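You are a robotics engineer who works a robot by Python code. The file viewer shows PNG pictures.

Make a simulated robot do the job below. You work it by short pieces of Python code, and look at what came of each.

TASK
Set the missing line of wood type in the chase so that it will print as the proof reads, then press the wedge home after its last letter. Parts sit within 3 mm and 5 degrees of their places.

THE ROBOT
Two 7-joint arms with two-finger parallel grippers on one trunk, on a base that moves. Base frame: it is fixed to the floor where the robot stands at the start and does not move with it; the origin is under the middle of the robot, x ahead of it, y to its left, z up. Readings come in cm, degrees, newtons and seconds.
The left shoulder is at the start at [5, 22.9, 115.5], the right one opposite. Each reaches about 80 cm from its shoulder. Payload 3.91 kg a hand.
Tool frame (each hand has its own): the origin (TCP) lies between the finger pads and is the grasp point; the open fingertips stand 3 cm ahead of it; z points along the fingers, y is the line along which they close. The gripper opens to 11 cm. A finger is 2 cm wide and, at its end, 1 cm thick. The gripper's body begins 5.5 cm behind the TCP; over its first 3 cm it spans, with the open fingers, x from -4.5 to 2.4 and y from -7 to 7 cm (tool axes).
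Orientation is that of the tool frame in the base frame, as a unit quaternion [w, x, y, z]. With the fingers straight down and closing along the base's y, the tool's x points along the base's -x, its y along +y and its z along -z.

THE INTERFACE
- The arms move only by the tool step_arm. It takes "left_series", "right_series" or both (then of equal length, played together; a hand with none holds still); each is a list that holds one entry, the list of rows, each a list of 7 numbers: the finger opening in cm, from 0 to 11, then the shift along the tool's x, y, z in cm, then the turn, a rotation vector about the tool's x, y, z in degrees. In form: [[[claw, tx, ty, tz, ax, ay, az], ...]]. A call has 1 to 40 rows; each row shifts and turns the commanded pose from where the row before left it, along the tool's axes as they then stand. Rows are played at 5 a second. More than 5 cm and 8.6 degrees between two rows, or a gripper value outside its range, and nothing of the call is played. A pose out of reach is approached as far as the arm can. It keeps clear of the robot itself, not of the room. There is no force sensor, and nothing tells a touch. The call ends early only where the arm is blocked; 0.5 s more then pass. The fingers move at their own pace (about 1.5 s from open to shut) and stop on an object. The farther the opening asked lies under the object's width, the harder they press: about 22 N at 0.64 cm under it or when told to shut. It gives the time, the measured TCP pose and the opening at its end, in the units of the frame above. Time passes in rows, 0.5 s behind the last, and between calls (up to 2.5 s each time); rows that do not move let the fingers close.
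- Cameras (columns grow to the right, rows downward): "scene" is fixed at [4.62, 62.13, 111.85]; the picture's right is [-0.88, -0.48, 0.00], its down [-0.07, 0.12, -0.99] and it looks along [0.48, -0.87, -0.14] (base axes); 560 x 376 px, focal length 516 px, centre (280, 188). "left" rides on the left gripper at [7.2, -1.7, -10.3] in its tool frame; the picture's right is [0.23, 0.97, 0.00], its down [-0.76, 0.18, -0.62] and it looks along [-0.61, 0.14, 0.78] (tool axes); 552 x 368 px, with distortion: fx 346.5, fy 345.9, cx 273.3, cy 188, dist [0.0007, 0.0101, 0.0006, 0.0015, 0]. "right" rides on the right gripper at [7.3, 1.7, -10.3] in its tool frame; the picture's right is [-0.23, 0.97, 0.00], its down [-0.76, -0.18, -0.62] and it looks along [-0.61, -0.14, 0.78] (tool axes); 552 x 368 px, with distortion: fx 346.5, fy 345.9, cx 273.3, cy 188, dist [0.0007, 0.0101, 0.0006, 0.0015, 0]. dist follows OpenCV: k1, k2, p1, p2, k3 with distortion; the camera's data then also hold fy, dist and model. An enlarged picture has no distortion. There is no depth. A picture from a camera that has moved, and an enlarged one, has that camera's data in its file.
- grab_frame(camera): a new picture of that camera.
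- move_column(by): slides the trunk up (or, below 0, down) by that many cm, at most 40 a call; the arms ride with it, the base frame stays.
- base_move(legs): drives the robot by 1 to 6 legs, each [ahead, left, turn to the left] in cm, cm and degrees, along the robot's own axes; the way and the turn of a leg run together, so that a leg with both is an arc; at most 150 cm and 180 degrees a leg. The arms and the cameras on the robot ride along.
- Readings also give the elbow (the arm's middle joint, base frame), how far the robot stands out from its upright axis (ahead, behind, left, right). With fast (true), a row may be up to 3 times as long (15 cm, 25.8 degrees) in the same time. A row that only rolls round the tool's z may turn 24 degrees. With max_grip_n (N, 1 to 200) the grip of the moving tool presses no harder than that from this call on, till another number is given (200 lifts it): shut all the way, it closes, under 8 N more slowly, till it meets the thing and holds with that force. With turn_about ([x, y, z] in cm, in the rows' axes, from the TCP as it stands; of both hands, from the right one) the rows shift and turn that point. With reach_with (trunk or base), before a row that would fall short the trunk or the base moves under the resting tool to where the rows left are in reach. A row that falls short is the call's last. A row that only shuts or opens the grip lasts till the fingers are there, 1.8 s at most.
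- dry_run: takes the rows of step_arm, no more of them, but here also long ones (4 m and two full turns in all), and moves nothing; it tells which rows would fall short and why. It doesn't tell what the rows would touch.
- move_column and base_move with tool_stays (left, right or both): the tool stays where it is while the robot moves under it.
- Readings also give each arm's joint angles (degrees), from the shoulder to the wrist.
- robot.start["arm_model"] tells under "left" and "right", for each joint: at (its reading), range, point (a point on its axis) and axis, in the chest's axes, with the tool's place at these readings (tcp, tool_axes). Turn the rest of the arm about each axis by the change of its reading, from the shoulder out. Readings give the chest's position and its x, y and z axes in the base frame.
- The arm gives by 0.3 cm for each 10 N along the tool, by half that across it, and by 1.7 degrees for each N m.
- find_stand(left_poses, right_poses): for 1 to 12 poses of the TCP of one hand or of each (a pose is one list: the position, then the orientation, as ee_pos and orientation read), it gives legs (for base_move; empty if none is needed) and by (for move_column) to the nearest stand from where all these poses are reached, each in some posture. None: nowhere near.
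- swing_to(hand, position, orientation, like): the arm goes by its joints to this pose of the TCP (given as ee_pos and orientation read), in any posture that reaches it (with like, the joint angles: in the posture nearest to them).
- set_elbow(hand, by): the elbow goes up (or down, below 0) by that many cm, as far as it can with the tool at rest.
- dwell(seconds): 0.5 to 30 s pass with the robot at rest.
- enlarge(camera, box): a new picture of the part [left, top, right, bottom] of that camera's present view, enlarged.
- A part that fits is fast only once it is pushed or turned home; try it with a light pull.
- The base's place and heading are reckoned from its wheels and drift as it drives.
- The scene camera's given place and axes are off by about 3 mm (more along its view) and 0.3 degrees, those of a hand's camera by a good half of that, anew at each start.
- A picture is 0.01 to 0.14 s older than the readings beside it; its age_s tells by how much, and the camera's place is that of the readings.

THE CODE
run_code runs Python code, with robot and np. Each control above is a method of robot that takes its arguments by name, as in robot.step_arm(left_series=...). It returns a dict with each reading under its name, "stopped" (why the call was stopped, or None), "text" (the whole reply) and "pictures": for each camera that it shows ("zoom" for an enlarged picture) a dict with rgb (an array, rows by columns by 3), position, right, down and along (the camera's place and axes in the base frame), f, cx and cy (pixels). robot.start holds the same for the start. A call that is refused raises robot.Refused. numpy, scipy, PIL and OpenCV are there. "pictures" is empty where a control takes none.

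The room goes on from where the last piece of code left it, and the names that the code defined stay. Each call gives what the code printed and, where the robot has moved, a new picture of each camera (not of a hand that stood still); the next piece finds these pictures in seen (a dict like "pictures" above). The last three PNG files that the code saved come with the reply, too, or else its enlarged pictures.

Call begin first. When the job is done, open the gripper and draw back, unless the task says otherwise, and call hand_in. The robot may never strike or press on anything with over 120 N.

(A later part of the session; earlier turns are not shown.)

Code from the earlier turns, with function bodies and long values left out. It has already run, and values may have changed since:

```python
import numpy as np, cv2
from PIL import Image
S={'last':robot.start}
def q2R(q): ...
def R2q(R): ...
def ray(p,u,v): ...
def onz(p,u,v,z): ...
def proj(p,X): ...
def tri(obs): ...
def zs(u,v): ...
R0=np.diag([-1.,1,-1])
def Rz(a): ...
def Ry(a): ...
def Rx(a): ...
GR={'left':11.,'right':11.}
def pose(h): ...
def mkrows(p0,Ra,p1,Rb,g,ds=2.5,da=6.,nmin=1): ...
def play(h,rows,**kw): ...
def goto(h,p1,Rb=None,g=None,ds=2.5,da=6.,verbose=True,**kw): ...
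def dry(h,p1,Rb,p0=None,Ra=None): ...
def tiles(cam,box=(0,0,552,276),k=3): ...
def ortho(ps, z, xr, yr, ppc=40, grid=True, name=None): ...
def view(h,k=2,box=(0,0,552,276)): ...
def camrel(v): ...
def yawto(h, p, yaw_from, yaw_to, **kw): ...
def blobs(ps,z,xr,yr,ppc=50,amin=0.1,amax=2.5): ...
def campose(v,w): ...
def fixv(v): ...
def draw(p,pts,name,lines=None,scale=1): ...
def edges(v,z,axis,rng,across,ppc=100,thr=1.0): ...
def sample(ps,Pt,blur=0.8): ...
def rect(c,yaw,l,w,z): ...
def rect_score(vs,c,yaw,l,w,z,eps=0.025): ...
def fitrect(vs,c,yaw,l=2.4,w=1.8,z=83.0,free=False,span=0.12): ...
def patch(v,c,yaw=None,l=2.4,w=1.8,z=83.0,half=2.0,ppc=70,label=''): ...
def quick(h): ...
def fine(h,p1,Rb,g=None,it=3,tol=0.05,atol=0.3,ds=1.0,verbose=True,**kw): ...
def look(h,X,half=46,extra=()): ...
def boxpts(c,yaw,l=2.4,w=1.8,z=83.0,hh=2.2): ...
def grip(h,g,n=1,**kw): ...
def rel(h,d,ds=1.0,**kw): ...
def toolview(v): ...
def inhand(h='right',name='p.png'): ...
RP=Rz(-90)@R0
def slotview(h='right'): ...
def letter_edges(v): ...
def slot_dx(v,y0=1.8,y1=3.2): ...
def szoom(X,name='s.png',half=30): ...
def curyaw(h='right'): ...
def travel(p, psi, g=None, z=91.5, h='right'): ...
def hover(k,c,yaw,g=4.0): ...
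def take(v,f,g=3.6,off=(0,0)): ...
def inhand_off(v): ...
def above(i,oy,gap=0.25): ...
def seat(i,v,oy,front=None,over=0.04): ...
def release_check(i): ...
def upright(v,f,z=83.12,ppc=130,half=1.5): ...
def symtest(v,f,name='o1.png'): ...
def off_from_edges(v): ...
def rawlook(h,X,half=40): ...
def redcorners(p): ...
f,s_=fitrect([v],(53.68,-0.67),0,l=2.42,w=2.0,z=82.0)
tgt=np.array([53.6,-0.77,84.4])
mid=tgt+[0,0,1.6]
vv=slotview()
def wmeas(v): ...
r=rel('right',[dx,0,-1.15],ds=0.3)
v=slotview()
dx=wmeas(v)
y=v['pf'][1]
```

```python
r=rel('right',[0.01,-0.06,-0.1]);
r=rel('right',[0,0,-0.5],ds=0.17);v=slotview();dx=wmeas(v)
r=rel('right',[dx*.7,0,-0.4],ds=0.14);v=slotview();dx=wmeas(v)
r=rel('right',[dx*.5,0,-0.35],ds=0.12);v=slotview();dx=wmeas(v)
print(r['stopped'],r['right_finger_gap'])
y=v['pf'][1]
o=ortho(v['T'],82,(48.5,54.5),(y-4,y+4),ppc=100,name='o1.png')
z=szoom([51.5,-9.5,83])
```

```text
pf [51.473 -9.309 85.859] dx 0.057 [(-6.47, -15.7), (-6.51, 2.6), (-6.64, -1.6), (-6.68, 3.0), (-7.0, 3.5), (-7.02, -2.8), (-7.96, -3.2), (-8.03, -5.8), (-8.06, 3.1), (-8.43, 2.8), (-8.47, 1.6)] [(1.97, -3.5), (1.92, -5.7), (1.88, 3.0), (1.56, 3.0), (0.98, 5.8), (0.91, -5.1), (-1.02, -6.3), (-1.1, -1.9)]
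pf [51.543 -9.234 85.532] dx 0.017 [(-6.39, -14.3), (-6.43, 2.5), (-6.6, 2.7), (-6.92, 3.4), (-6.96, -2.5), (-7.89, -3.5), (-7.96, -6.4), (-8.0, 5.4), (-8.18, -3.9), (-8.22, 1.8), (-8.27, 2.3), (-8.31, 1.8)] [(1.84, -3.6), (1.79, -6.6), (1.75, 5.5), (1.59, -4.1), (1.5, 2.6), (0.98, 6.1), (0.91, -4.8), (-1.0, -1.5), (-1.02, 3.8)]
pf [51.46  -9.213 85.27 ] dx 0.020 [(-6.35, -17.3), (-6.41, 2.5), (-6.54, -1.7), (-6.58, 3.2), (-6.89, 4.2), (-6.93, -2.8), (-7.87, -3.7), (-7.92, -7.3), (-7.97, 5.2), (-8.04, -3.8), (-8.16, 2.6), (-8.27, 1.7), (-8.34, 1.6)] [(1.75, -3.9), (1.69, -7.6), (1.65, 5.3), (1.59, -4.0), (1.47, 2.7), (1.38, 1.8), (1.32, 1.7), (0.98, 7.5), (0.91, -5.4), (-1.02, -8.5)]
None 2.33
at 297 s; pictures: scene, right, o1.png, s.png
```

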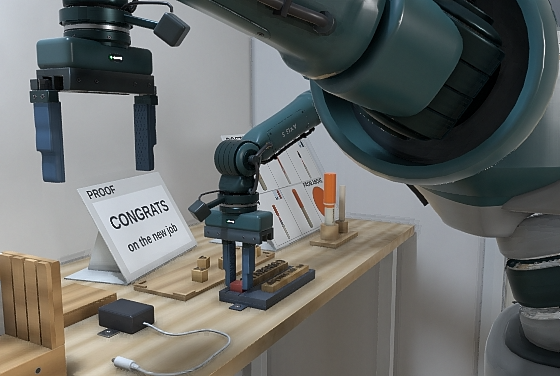

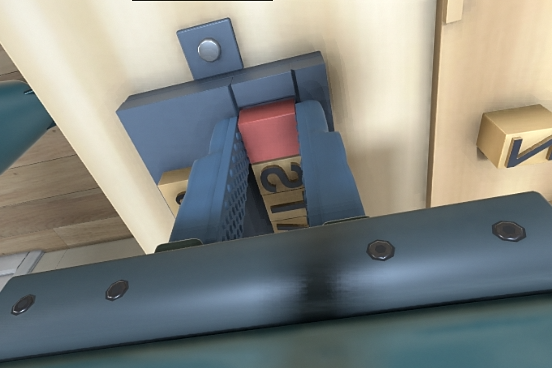

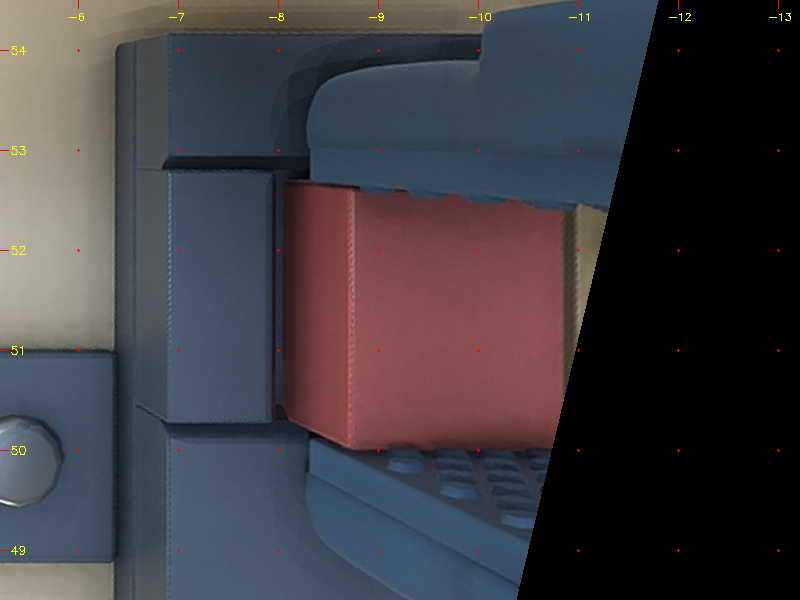

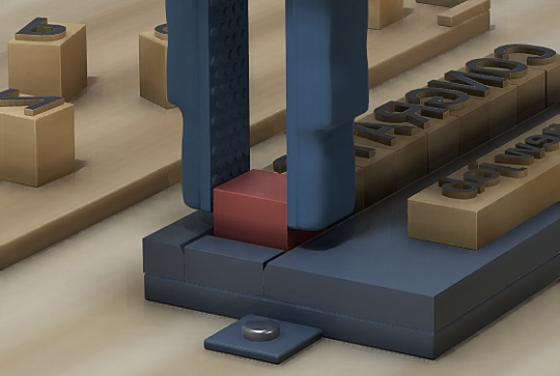

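```python
r=grip('right',3.4,n=2)
r=rel('right',[0,0,1.5],ds=0.5);r=rel('right',[0,0,3],ds=1.5)
zW0=szoom([51.5,-9.5,82.5],name='s0.png')
v=slotview();vW0=v
o=ortho(v['T'],82.87,(48.5,54.5),(-14,-6),ppc=100,name='o1.png')
print(v['pf'])
```

```text
gap 3.43
[51.602 -9.383 89.546]
at 300 s; pictures: scene, right, s0.png, o1.png
```

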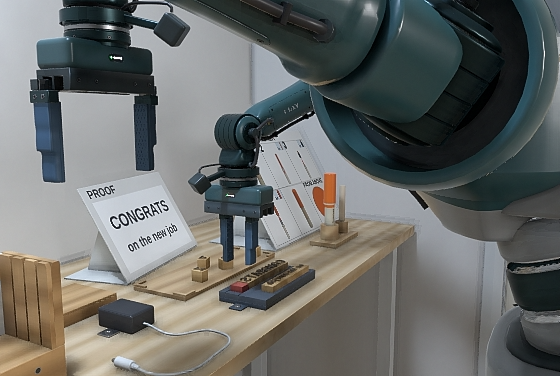

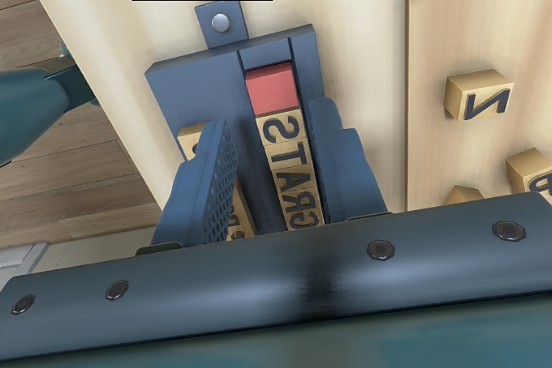

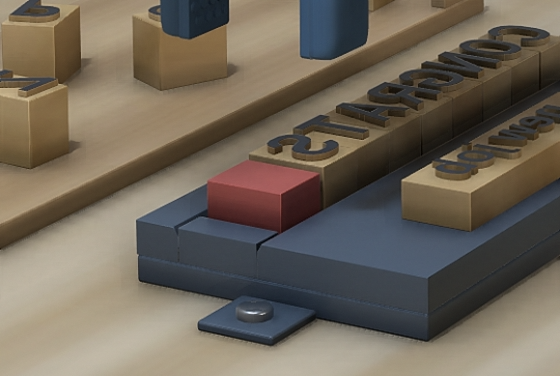

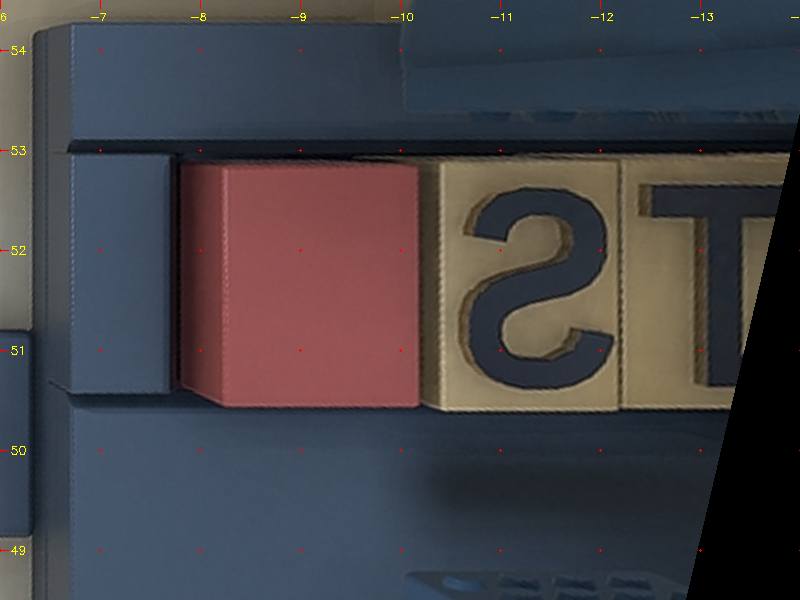

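```python
r=grip('right',0.,n=3)
v=fine('right',[51.55,-9.1,86.6],RP,it=1)
v=slotview();dx=wmeas(v)
zc=v['pf'][2];log=[]
r=rel('right',[dx,0,0])
for k in range(7):
    r=rel('right',[0,0,-0.25],ds=0.125);zc-=0.25
    vv=quick('right');print('cmd %.2f'%zc,vv['pf'],r['stopped'],r['chest position'])
    log.append(szoom([51.5,-9.5,82.5],name=None)['rgb'])
    if r['stopped']: break
Image.fromarray(np.hstack([a[100:330,130:400] for a in (log[1],log[3],log[-1])])).save('p.png')
```

```text
gap 0.01
fine 1 [51.54  -9.057 86.644] err [-0.01   0.043  0.044] ang [-0.006 -0.248  0.22 ]
pf [51.54  -9.057 86.644] dx -0.000 [(-6.37, -16.4), (-6.42, 2.7), (-6.54, -1.8), (-6.58, 3.1), (-6.88, 4.3), (-6.92, -2.6), (-7.85, -3.7), (-7.92, -6.9), (-8.0, 3.2), (-8.18, 2.3), (-8.28, 2.0)] [(2.15, -4.0), (2.09, -7.5), (2.02, 3.6), (1.88, 2.7), (1.79, 2.3), (1.55, 4.1), (1.49, -4.5), (1.4, -2.6), (1.34, 5.0)]
cmd 86.39 [51.499 -9.138 86.511] None [9.0, -0.14, 114.96]
cmd 86.14 [51.551 -9.095 86.256] None [9.0, -0.14, 114.96]
cmd 85.89 [51.617 -9.024 85.956] None [9.0, -0.14, 114.96]
cmd 85.64 [51.612 -9.001 85.82 ] None [8.97, -0.14, 114.97]
cmd 85.39 [51.61  -8.996 85.822] None [8.96, -0.14, 114.97]
cmd 85.14 [51.613 -8.994 85.819] None [8.85, -0.14, 114.89]
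cmd 84.89 [51.637 -9.    85.79 ] None [8.8, -0.14, 114.89]
at 306 s; pictures: scene, right, p.png
```

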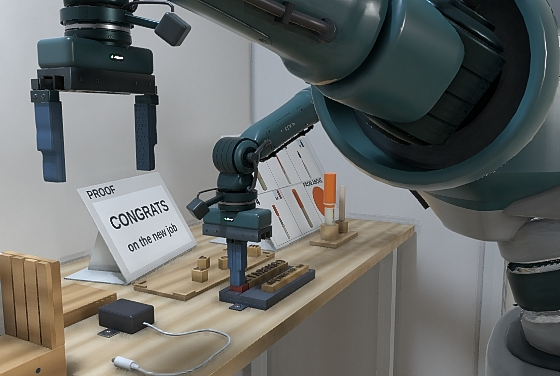

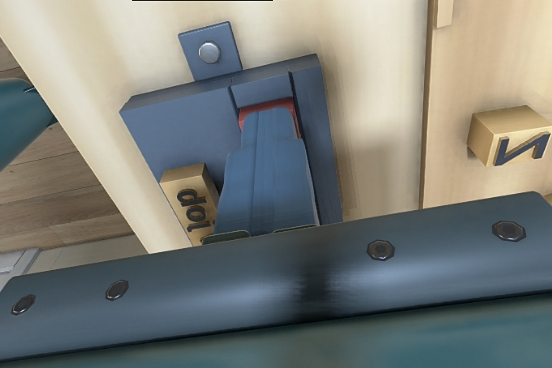

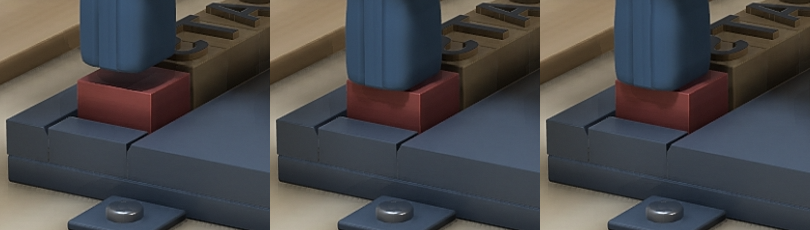

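```python
r=rel('right',[0,0,-0.4],ds=0.1);vv=quick('right');print(vv['pf'],r['stopped'],r['chest position'])
r=robot.dwell(seconds=1.0);S['last']=r;vv=quick('right');print(vv['pf'])
r=rel('right',[0,0,1.6],ds=0.3);vv=quick('right');print(vv['pf'])
r=goto('right',[51.6,-9.38,89.55],RP,ds=1)
r=grip('right',3.5,n=2)
zW1=szoom([51.5,-9.5,82.5],name=None)
a=zW0['rgb'][120:290,160:400];b=zW1['rgb'][120:290,160:400]
Image.fromarray(cv2.resize(np.hstack([a,b]),None,fx=2,fy=2,interpolation=cv2.INTER_CUBIC)).save('p.png')
v=slotview()
o=ortho(v['T'],82.87,(48.5,54.5),(-14,-6),ppc=100,name='o1.png')
```

```text
[51.646 -8.995 85.784] None [8.77, -0.07, 114.97]
[51.653 -8.993 85.787]
[51.578 -9.037 86.182]
right at [51.64 -9.42 89.48] err [ 0.04 -0.04 -0.07] ang [-0.162 -0.162 -0.324] gap 0.01
gap 3.5
at 312 s; pictures: scene, right, p.png, o1.png
```

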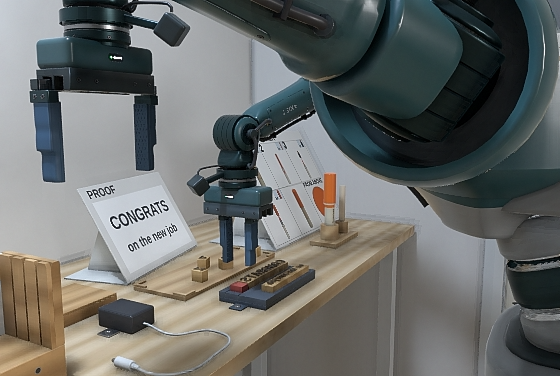

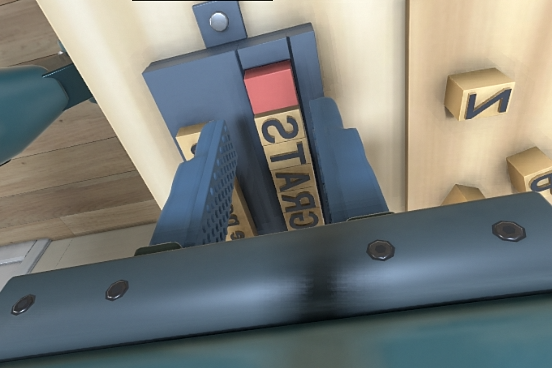

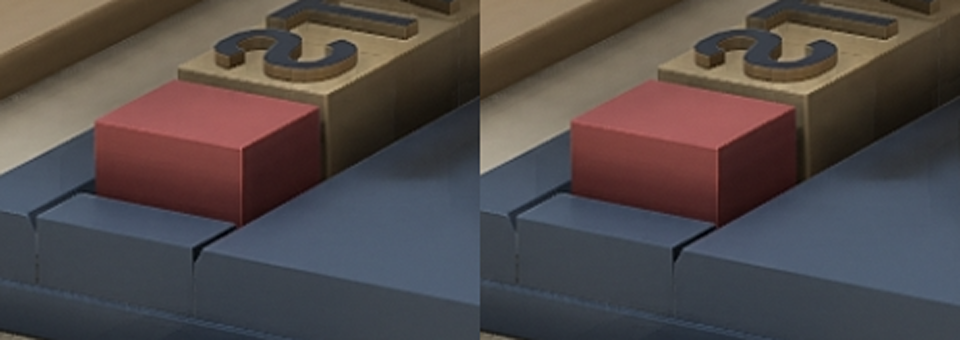

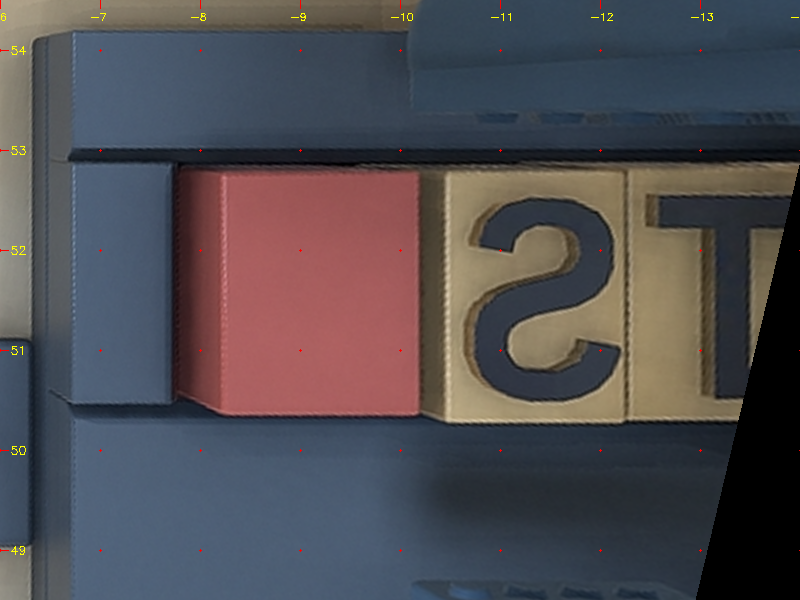

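```python
v=slotview();dx=wmeas(v)
tgt=np.array([v['pf'][0]+dx,-9.2,85.2])
mid=tgt+[0,0,1.4]
r=play('right',mkrows(v['pf'],v['Rf'],mid,RP,3.5,0.6,2)+mkrows(mid,RP,tgt,RP,3.5,0.3))
v=slotview();dx=wmeas(v)
r=grip('right',0.,n=6,max_grip_n=4)
v=slotview();dx=wmeas(v)
a=szoom([51.5,-9.5,82.5],name=None)['rgb'][120:290,160:400]
r=rel('right',[0,0,0.3],ds=0.1)
v=slotview();dx=wmeas(v)
b=szoom([51.5,-9.5,82.5],name=None)['rgb'][120:290,160:400]
Image.fromarray(cv2.resize(np.hstack([a,b]),None,fx=2,fy=2,interpolation=cv2.INTER_CUBIC)).save('p.png')
```

```text
pf [51.571 -9.375 89.523] dx -0.011 [(-6.54, -16.0), (-6.58, 2.9), (-6.63, 1.7), (-6.67, -2.2), (-6.71, 4.0), (-6.96, 4.8), (-7.0, -2.4), (-7.93, -3.8), (-8.0, -7.9), (-8.08, 2.8), (-8.22, 2.5), (-8.31, 1.9), (-8.54, 7.7)] [(1.27, -13.8), (1.23, 2.5), (1.08, 21.0), (1.03, -7.2), (0.94, -9.5), (0.85, -6.8), (0.6, 8.7), (0.11, -2.0), (-0.21, 5.6), (-0.25, -13.6), (-0.29, 17.1), (-0.33, -3.3), (-0.83, -12.5), (-0.88, 3.1), (-0.93, -8.2)]
pf [51.619 -9.139 85.061] dx -0.029 [(-6.37, 2.7), (-6.54, 2.7), (-6.88, 4.1), (-6.9, -2.7), (-7.83, -3.7), (-7.9, -6.6), (-7.97, 3.0), (-8.12, 2.4), (-8.2, 1.6), (-8.54, 7.6)] [(1.62, -3.8), (1.56, -6.9), (1.49, 2.9), (1.36, 2.5), (1.28, 1.7), (0.96, 7.8), (0.9, -5.2), (-1.02, -8.3)]
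gap 2.4
pf [51.62  -9.132 85.15 ] dx -0.050 [(-6.38, 2.4), (-6.58, 2.2), (-6.89, 3.7), (-6.93, -2.3), (-7.88, -3.1), (-7.93, -5.7), (-8.0, 2.6), (-8.14, 2.1)] [(1.62, -3.3), (1.56, -5.9), (1.49, 2.7), (1.36, 2.2), (1.28, 1.6), (0.96, 6.6), (0.9, -4.6), (-1.02, -6.6)]
pf [51.662 -9.152 85.498] dx -0.062 [(-6.38, -13.6), (-6.42, 2.5), (-6.6, 2.3), (-6.92, 3.3), (-6.96, -2.2), (-7.89, -3.4), (-7.96, -6.6), (-8.0, 5.4), (-8.08, -2.9), (-8.19, 2.6), (-8.3, 1.5)] [(1.76, -3.5), (1.71, -6.7), (1.67, 5.4), (1.59, -3.1), (1.49, 2.8), (1.39, 1.7), (0.98, 6.3), (0.91, -4.5), (-1.02, -8.1), (-1.1, 9.8)]
at 318 s; pictures: scene, right, p.png
```

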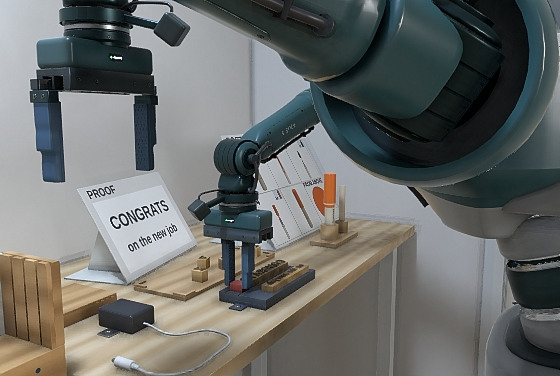

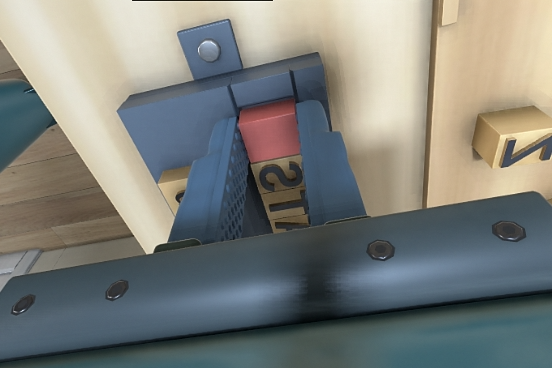

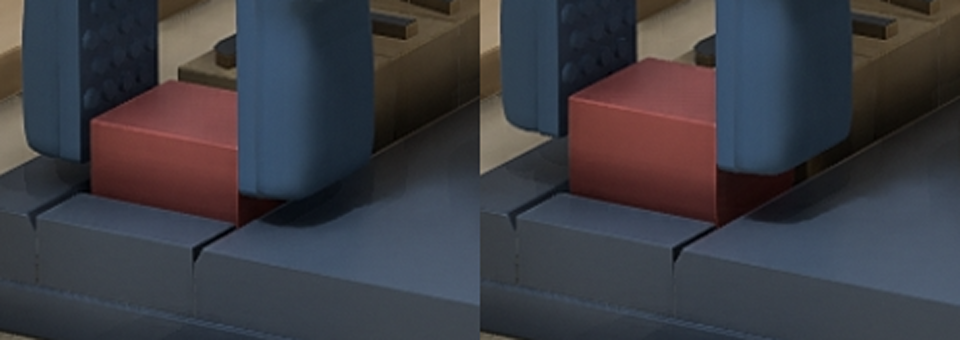

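```python
r=grip('right',0.,n=2,max_grip_n=20)
r=rel('right',[-0.04,-0.19,0],ds=0.07)
v=slotview();dx=wmeas(v)
r=rel('right',[0,0,-0.36],ds=0.09)
v=slotview();dx=wmeas(v)
r=grip('right',3.4,n=2)
r=rel('right',[0,0,1.5],ds=0.5)
r=grip('right',0.,n=3)
v=slotview();dx=wmeas(v)
a=szoom([51.5,-9.5,82.5],name=None)['rgb'][120:290,160:400]
r=rel('right',[dx,0.06,-0.5],ds=0.25)
vv=quick('right');print(vv['pf']);z0=vv['pf'][2]
r=rel('right',[0,0,85.8-z0],ds=0.15)
for k in range(4):
    r=rel('right',[-0.01,-0.02,-0.4],ds=0.1);vv=quick('right');print(vv['pf'],r['stopped'],r['chest position'])
    if r['stopped']: break
r=robot.dwell(seconds=1.5);S['last']=r
b=szoom([51.5,-9.5,82.5],name=None)['rgb'][120:290,160:400]
r=rel('right',[0.04,0.08,1.6],ds=0.2);r=rel('right',[0,0,1.0],ds=0.4)
c_=szoom([51.5,-9.5,82.5],name=None)['rgb'][120:290,160:400]
Image.fromarray(cv2.resize(np.hstack([a,b,c_]),None,fx=1.6,fy=1.6,interpolation=cv2.INTER_CUBIC)).save('p.png')
print(pose('right')[0])
```

```text
gap 2.36
pf [51.618 -9.336 85.429] dx -0.008 [(-6.42, -12.6), (-6.46, 2.4), (-6.63, 2.5), (-6.95, 3.5), (-6.98, -2.0), (-7.92, -2.9), (-7.97, -7.3), (-8.03, 5.3), (-8.23, -3.5), (-8.34, 2.4), (-8.38, 1.8)] [(1.88, -3.0), (1.82, -7.5), (1.78, 5.5), (1.59, -3.8), (1.49, 2.6), (1.46, 1.9), (0.98, 6.3), (0.91, -4.4), (-0.98, -1.8), (-1.02, 6.0), (-1.06, -1.5)]
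pf [51.713 -9.376 85.185] dx -0.063 [(-6.44, -13.0), (-6.48, 2.5), (-6.65, 2.3), (-6.97, 3.7), (-7.0, -2.0), (-7.95, -3.2), (-8.0, -8.6), (-8.05, 6.3), (-8.16, -5.0), (-8.37, 2.4), (-8.41, 1.8)] [(1.79, -3.1), (1.73, -8.2), (1.69, 6.0), (1.59, -5.3), (1.4, 2.5), (0.98, 7.0), (0.91, -4.7), (-1.0, -6.7), (-1.12, 14.3)]
gap 3.45
gap 0.02
pf [51.564 -9.374 86.629] dx -0.014 [(-6.47, -15.9), (-6.52, 2.7), (-6.64, -2.1), (-6.67, 3.5), (-6.96, 4.4), (-7.0, -2.7), (-7.93, -3.4), (-8.0, -9.7), (-8.05, 5.0), (-8.12, 1.6), (-8.21, -4.6), (-8.38, 2.4), (-8.43, 1.9)] [(2.32, -3.7), (2.27, -10.0), (2.23, 5.4), (2.17, 1.7), (2.09, -4.7), (1.94, 2.8), (1.62, 5.0), (1.56, -4.8), (1.4, -1.9), (1.33, 3.6)]
[51.703 -9.216 86.1  ]
[51.579 -9.086 85.73 ] None [8.82, -0.09, 115.15]
[51.648 -9.058 85.81 ] None [8.78, -0.11, 115.15]
[51.659 -9.053 85.806] None [8.82, 0.09, 115.24]
[51.654 -9.044 85.805] None [8.77, 0.09, 115.24]
[51.5  -9.17 86.75]
at 334 s; pictures: scene, right, p.png
```

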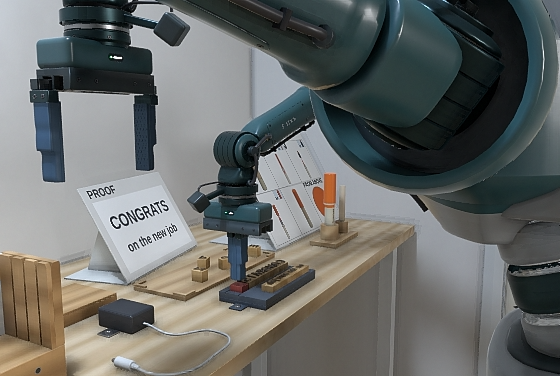

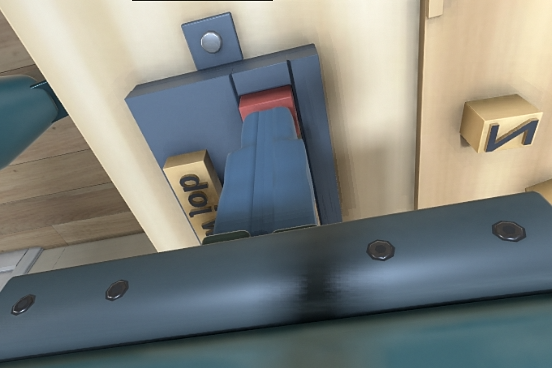

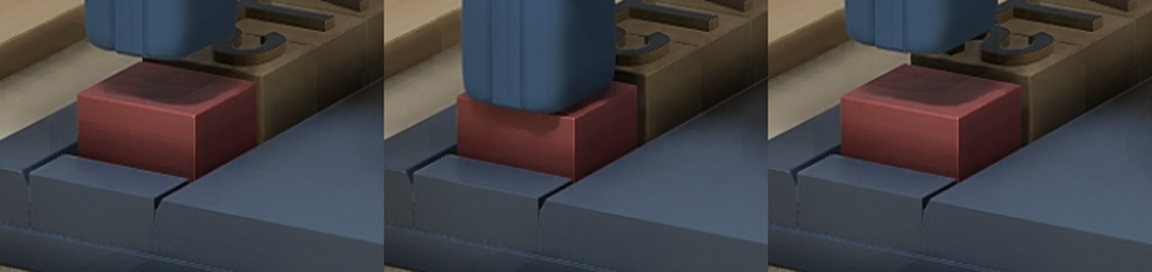

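```python
r=rel('right',[0,0,3],ds=1)
r=goto('right',[51.5,-12.5,92],Rx(22)@Rz(-77)@R0,g=6)
v=quick('right');v['t']=tiles('right',box=(184,0,368,230),k=3);fixv(v)
o=ortho(v['T'],82.85,(49,54.5),(-15,-6),ppc=100,name='o1.png')
print(v['F']['position'])
print('y',edges(v,82.85,'y',(-12.6,-6.3),(52.55,52.65),thr=2))
```

```text
right at [ 51.49 -12.53  92.18] err [-0.01 -0.03  0.18] ang [ 0.167 -0.096 -0.028] gap 6.04
[ 51.558  -9.513 104.746]
y [(-6.87, np.float64(-2.5)), (-7.1, np.float64(-9.5)), (-7.14, np.float64(2.3)), (-8.06, np.float64(-9.8)), (-8.12, np.float64(-9.0)), (-8.21, np.float64(30.7)), (-8.28, np.float64(-4.2)), (-10.18, np.float64(-16.0)), (-10.41, np.float64(30.1)), (-10.46, np.float64(-5.6)), (-12.21, np.float64(-16.1)), (-12.25, np.float64(23.8)), (-12.29, np.float64(-7.0))]
at 337 s; pictures: scene, right, o1.png
```

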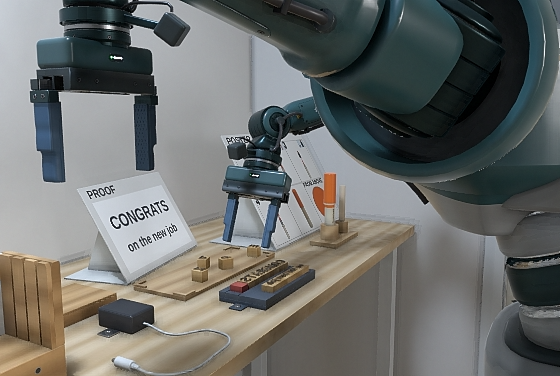

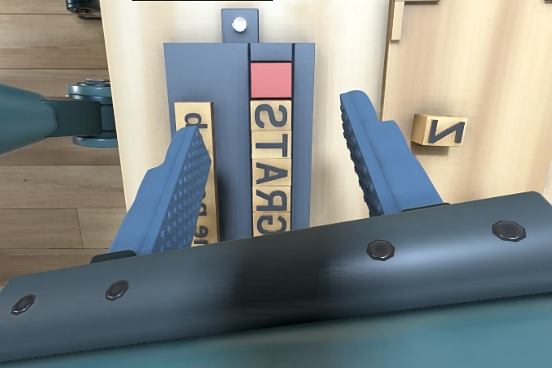

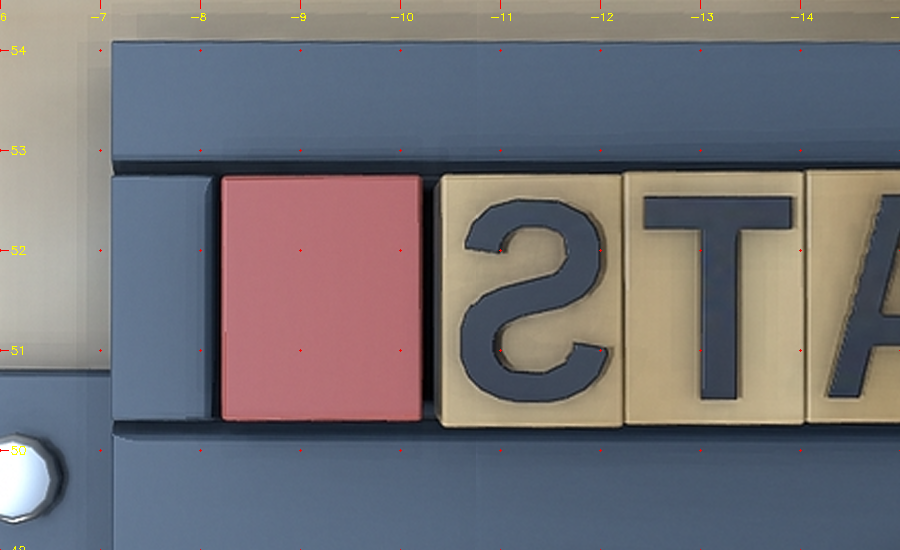

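```python
r=goto('right',[51.55,-9.2,89],RP,g=3.5)
v=fine('right',[51.55,-9.2,86.8],RP,it=1)
v=slotview();dx=wmeas(v)
def yend(v):
    ey=edges(v,82,'y',(-7.3,-6.7),(51,52),thr=1.5)
    return max([q for q in ey if q[0]<-6.78],key=lambda q:q[1])[0]
ye=yend(v);print(ye)
r=rel('right',[dx,ye-2.24-v['pf'][1],0]);
r=rel('right',[0,0,85.2-v['pf'][2]],ds=0.3)
v=slotview();dx=wmeas(v)
r=grip('right',0.,n=6,max_grip_n=4)
v=slotview();dx=wmeas(v)
a=szoom([51.5,-9.5,82.5],name=None)['rgb'][120:290,160:400]
r=rel('right',[0,0,0.2],ds=0.07)
v=slotview();dx=wmeas(v)
b=szoom([51.5,-9.5,82.5],name=None)['rgb'][120:290,160:400]
Image.fromarray(cv2.resize(np.hstack([a,b]),None,fx=2,fy=2,interpolation=cv2.INTER_CUBIC)).save('p.png')
```

```text
right at [51.71 -9.14 88.68] err [ 0.16  0.06 -0.32] ang [-0.324 -0.162 -0.405] gap 3.52
fine 1 [51.54  -9.303 86.743] err [-0.01  -0.103 -0.057] ang [0.145 0.183 0.09 ]
pf [51.54  -9.303 86.743] dx -0.000 [(-6.48, -15.4), (-6.52, 2.7), (-6.65, -1.7), (-6.68, 3.2), (-6.98, 3.9), (-7.01, -2.5), (-7.96, -3.5), (-8.03, -6.9), (-8.11, 2.0), (-8.23, 2.2), (-8.34, 1.6)] [(2.29, -3.8), (2.25, -7.5), (2.17, 2.3), (2.05, 2.5), (1.98, 1.9), (1.74, 6.6), (1.69, -2.8), (-0.02, -9.5), (-0.27, 18.2), (-0.31, -7.1), (-0.45, -4.0), (-0.56, -4.0), (-0.62, -2.0)]
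-6.99
pf [51.553 -9.244 85.346] dx -0.003 [(-6.41, -16.2), (-6.44, 2.6), (-6.62, 2.8), (-6.95, 4.0), (-6.98, -2.7), (-7.92, -3.7), (-8.0, -6.6), (-8.06, 2.8), (-8.21, 2.3), (-8.29, 1.6)] [(1.76, -3.7), (1.71, -7.0), (1.63, 2.8), (1.5, 2.6), (1.42, 1.8), (1.11, 7.4), (1.05, -4.6), (-0.85, -8.9)]
gap 2.41
pf [51.59  -9.244 85.336] dx -0.040 [(-6.41, -15.1), (-6.44, 2.4), (-6.62, 2.6), (-6.96, 3.7), (-6.98, -2.5), (-7.92, -3.4), (-8.0, -6.1), (-8.06, 2.6), (-8.21, 2.2), (-8.29, 1.6)] [(1.75, -3.5), (1.69, -6.2), (1.62, 2.7), (1.5, 2.4), (1.42, 1.7), (1.11, 7.0), (1.04, -4.8), (-0.85, -7.3)]
pf [51.599 -9.266 85.457] dx 0.021 [(-6.44, -13.7), (-6.48, 2.5), (-6.67, 2.5), (-6.98, 3.3), (-7.01, -2.2), (-7.96, -3.4), (-8.02, -6.1), (-8.11, 2.3), (-8.2, 2.1), (-8.36, 1.7)] [(1.8, -3.5), (1.74, -6.2), (1.67, 2.4), (1.57, 2.2), (1.44, 1.8), (1.11, 6.8), (1.04, -4.5), (-0.85, -7.9), (-1.06, 11.9), (-1.1, -2.6)]
at 344 s; pictures: scene, right, p.png
```

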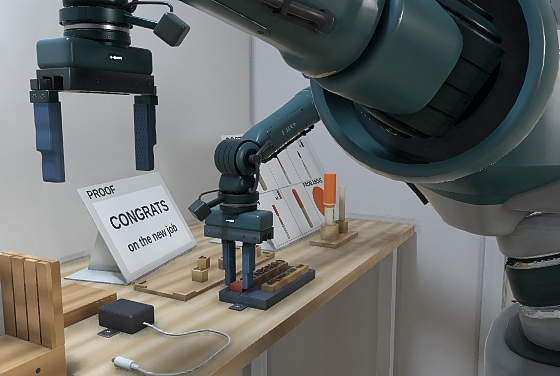

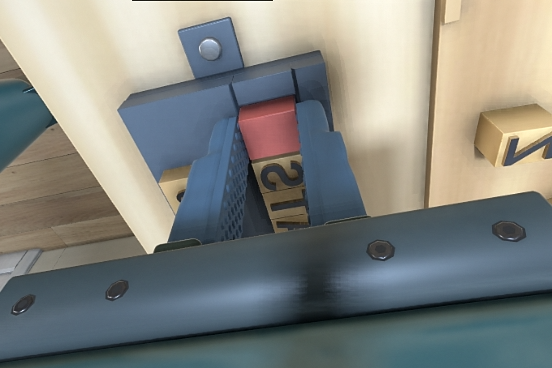

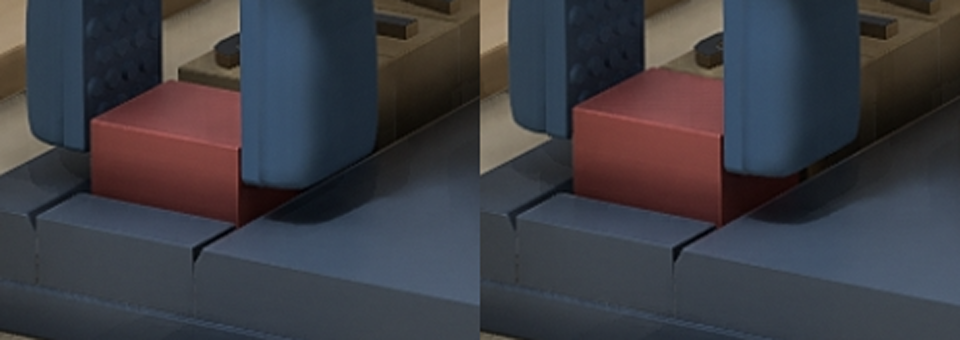

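```python
r=grip('right',0.,n=2,max_grip_n=20)
r=rel('right',[-0.03,-0.2,0],ds=0.07)
r=rel('right',[0,0,-0.24],ds=0.08)
v=slotview();dx=wmeas(v)
r=grip('right',3.4,n=2)
r=rel('right',[0,0,1.3],ds=0.5)
r=grip('right',0.,n=3)
v=slotview();dx=wmeas(v);ye=yend(v)
a=szoom([51.5,-9.5,82.5],name=None)['rgb'][120:290,160:400]
r=rel('right',[dx,ye-2.05-v['pf'][1],86.15-v['pf'][2]],ds=0.2)
vv=quick('right');print(vv['pf']);z0=vv['pf'][2]
r=rel('right',[0,-0.03,85.85-z0],ds=0.1)
for k in range(3):
    r=rel('right',[-0.02,-0.12,-0.3],ds=0.1);vv=quick('right');print(vv['pf'],r['stopped'],r['chest position'])
    if r['stopped']: break
r=robot.dwell(seconds=1.0);S['last']=r
b=szoom([51.5,-9.5,82.5],name=None)['rgb'][120:290,160:400]
r=rel('right',[0.04,0.15,0.9],ds=0.15);r=rel('right',[0,0,1.5],ds=0.3)
c_=szoom([51.5,-9.5,82.5],name=None)['rgb'][120:290,160:400]
Image.fromarray(cv2.resize(np.hstack([a,b,c_]),None,fx=1.6,fy=1.6,interpolation=cv2.INTER_CUBIC)).save('p.png')
r=rel('right',[0,0,3],ds=1)
r=goto('right',[51.5,-12.5,92],Rx(22)@Rz(-77)@R0,g=6)
v=quick('right');v['t']=tiles('right',box=(184,0,368,230),k=3);fixv(v)
o=ortho(v['T'],82.85,(49,54.5),(-15,-6),ppc=100,name='o1.png')
print('y',edges(v,82.85,'y',(-12.6,-6.3),(52.55,52.65),thr=2))
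```

```text
gap 2.35
pf [51.488 -9.547 85.306] dx 0.012 [(-6.5, -16.3), (-6.54, 2.5), (-6.67, -1.8), (-6.71, 3.3), (-7.01, 4.3), (-7.04, -2.5), (-7.98, -3.1), (-8.05, -8.9), (-8.09, 6.0), (-8.28, -5.3), (-8.46, 2.5)] [(1.96, -3.2), (1.92, -8.8), (1.86, 5.8), (1.71, -5.6), (1.52, 2.6), (1.11, 7.6), (1.05, -4.8), (-0.85, -7.0), (-0.89, 1.7), (-0.97, 14.7), (-1.02, -5.0)]
gap 3.43
gap 0.0
pf [51.475 -9.5   86.575] dx 0.045 [(-6.46, -16.3), (-6.5, 2.9), (-6.62, -2.3), (-6.65, 3.6), (-6.95, 4.3), (-6.97, -2.9), (-7.92, -3.4), (-7.98, -10.2), (-8.04, 4.7), (-8.09, 2.0), (-8.2, -4.6), (-8.37, 2.5), (-8.4, 1.9)] [(2.33, 5.0), (2.28, 2.0), (2.21, -4.8), (2.05, 2.8), (1.73, 6.9), (1.67, -5.1), (1.4, -1.9), (1.33, 4.3)]
[51.607 -9.037 86.101]
[51.626 -8.982 85.8  ] None [8.89, -0.07, 115.57]
[51.585 -9.018 85.781] None [8.92, -0.06, 115.49]
[51.583 -8.937 85.759] None [8.88, -0.05, 115.49]
right at [ 51.5  -12.41  92.2 ] err [0.   0.09 0.2 ] ang [ 0.079 -0.026 -0.015] gap 5.95
y [(-6.83, np.float64(-2.2)), (-7.05, np.float64(-9.6)), (-7.09, np.float64(2.1)), (-8.0, np.float64(-8.5)), (-8.06, np.float64(-8.6)), (-8.16, np.float64(29.4)), (-8.22, np.float64(-3.2)), (-10.12, np.float64(-17.4)), (-10.36, np.float64(29.1)), (-10.41, np.float64(-5.2)), (-10.56, np.float64(-2.7)), (-10.91, np.float64(-3.4)), (-10.95, np.float64(-3.4)), (-11.61, np.float64(2.5)), (-12.12, np.float64(-14.6)), (-12.16, np.float64(24.1)), (-12.21, np.float64(-6.7)), (-12.34, np.float64(-11.6))]
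at 361 s; pictures: scene, right, p.png, o1.png
```

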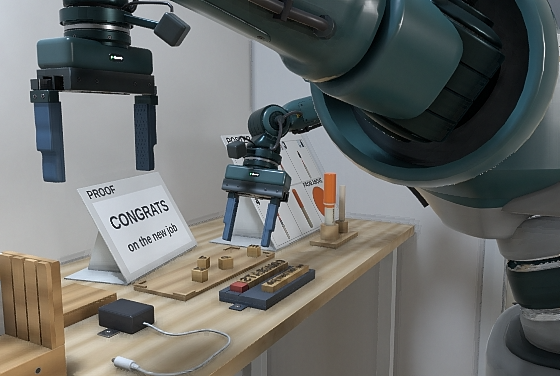

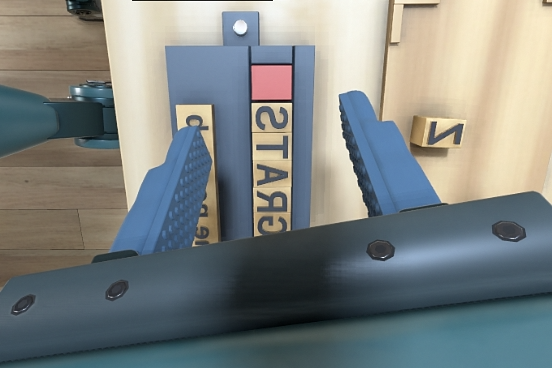

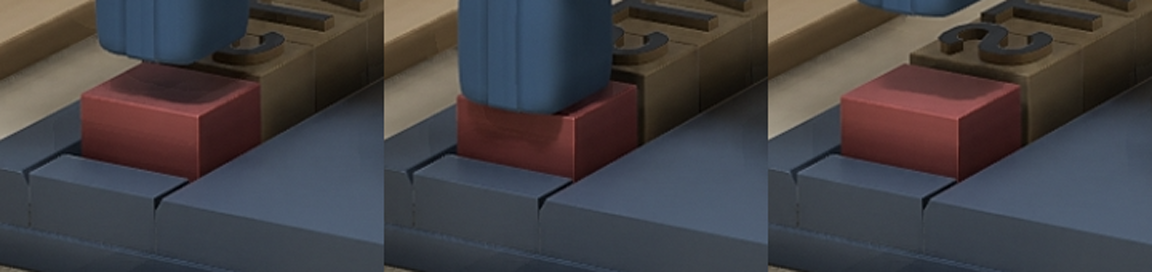

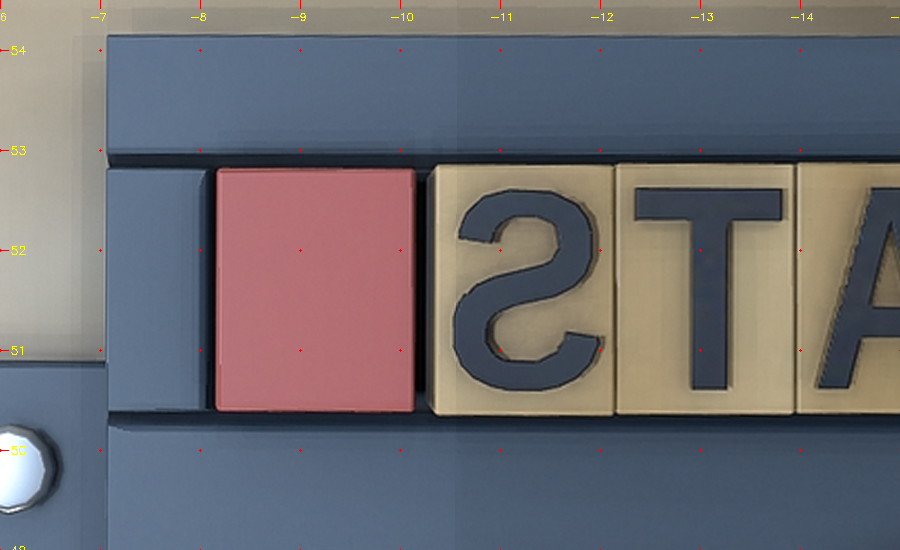

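```python
r=goto('right',[51.5,-16,99],Rz(-45)@R0,g=11)
r=goto('right',[52,-16.3,98],Ry(20)@Rz(10)@R0)
v=view('right',k=3,box=(92,0,460,245));fixv(v)
o=ortho(v['T'],82.9,(44,55.5),(-27,-6),ppc=50,grid=False)
Image.fromarray(np.vstack([o,o[:,::-1]])).save('final.png')
print(edges(v,82.9,'y',(-25.3,-7.6),(52.68,52.74),thr=8))
r=goto('right',[44,-20,108],Rz(0)@R0)
z=szoom([57,-15,82],half=55)
print(r['text'])
```

```text
right at [ 51.66 -15.93  98.99] err [ 0.16  0.07 -0.01] ang [-0.299 -0.124 -0.028] gap 10.94
right at [ 51.9  -16.37  97.92] err [-0.1  -0.07 -0.08] ang [0.602 0.177 0.272] gap 10.94
[(-8.29, np.float64(23.6)), (-10.23, np.float64(-18.2)), (-10.45, np.float64(31.4)), (-12.21, np.float64(-22.1)), (-12.25, np.float64(24.4)), (-14.0, np.float64(-16.7)), (-14.04, np.float64(23.6)), (-15.8, np.float64(-21.4)), (-15.84, np.float64(23.1)), (-17.61, np.float64(-12.6)), (-17.64, np.float64(13.9)), (-19.45, np.float64(8.2)), (-21.2, np.float64(-11.0)), (-21.25, np.float64(15.0)), (-23.0, np.float64(-11.5)), (-23.05, np.float64(13.6))]
right at [ 44.   -19.86 108.18] err [0.   0.14 0.18] ang [-0.115  0.    -0.344] gap 10.94
time: 366.4
left_ee_pos: [46.2, 24.14, 108.32]
left_orientation: [0.0, -0.001, 1.0, 0.003]
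left_finger_gap: 10.96
left_joint angles: [123.8, 59.7, -105.0, 119.2, -68.5, 94.8, -121.5]
left_elbow: [28.95, 48.46, 124.5]
right_ee_pos: [44.0, -19.86, 108.18]
right_orientation: [0.0, 0.003, 1.0, -0.001]
right_finger_gap: 10.94
right_joint angles: [117.2, 53.9, -96.1, 123.1, -68.0, 94.8, -110.8]
right_elbow: [31.79, -47.0, 124.02]
right joints allow a turn about the tool's z of: [300.0, -60.0]
trunk travel left (down, up): [-37.0, 13.3]
robot x, y, heading: [8.92, -0.06, 0.1]
stands out: [41.7, 29.5, 55.2, 52.9]
chest position: [8.89, -0.2, 115.06]
chest axes: [[1.0, -0.004, -0.0001], [0.004, 1.0, 0.0001], [0.0001, -0.0001, 1.0]]
at 366 s; pictures: scene, right, final.png, s.png
```

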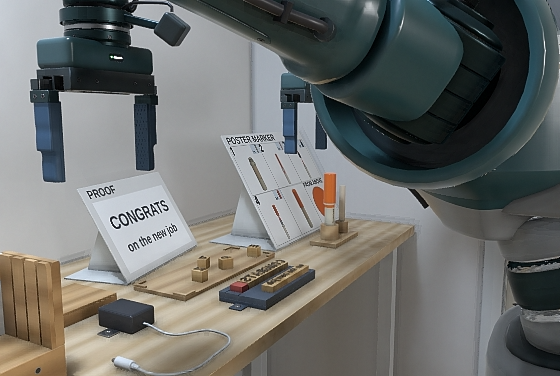

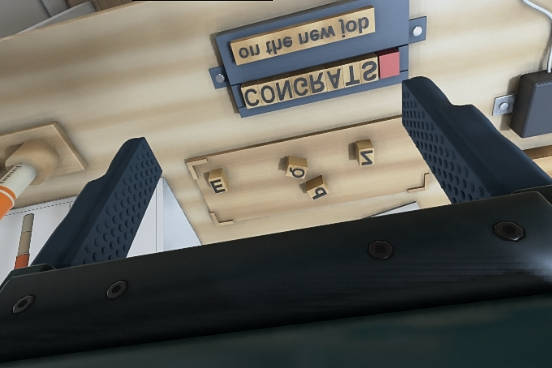

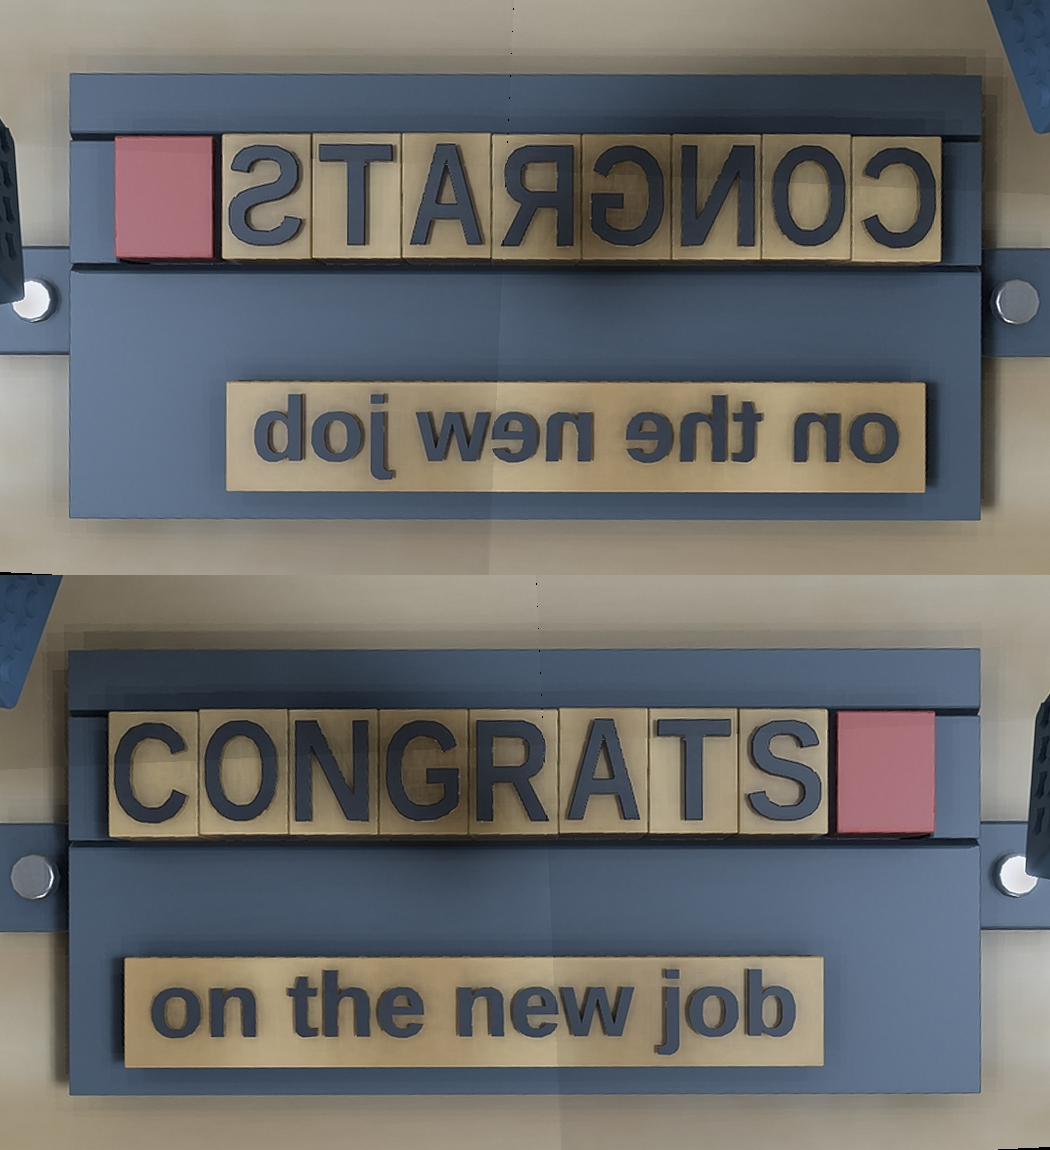

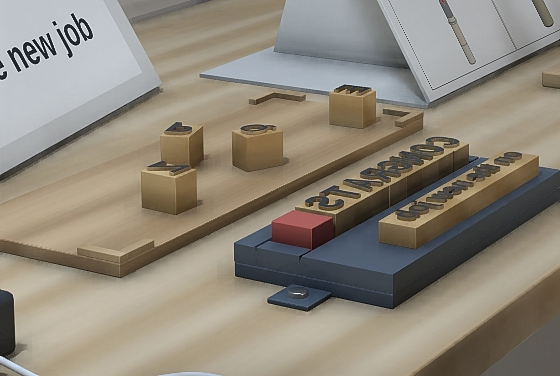

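Request:
hand_in()

```text
Handed in.
```

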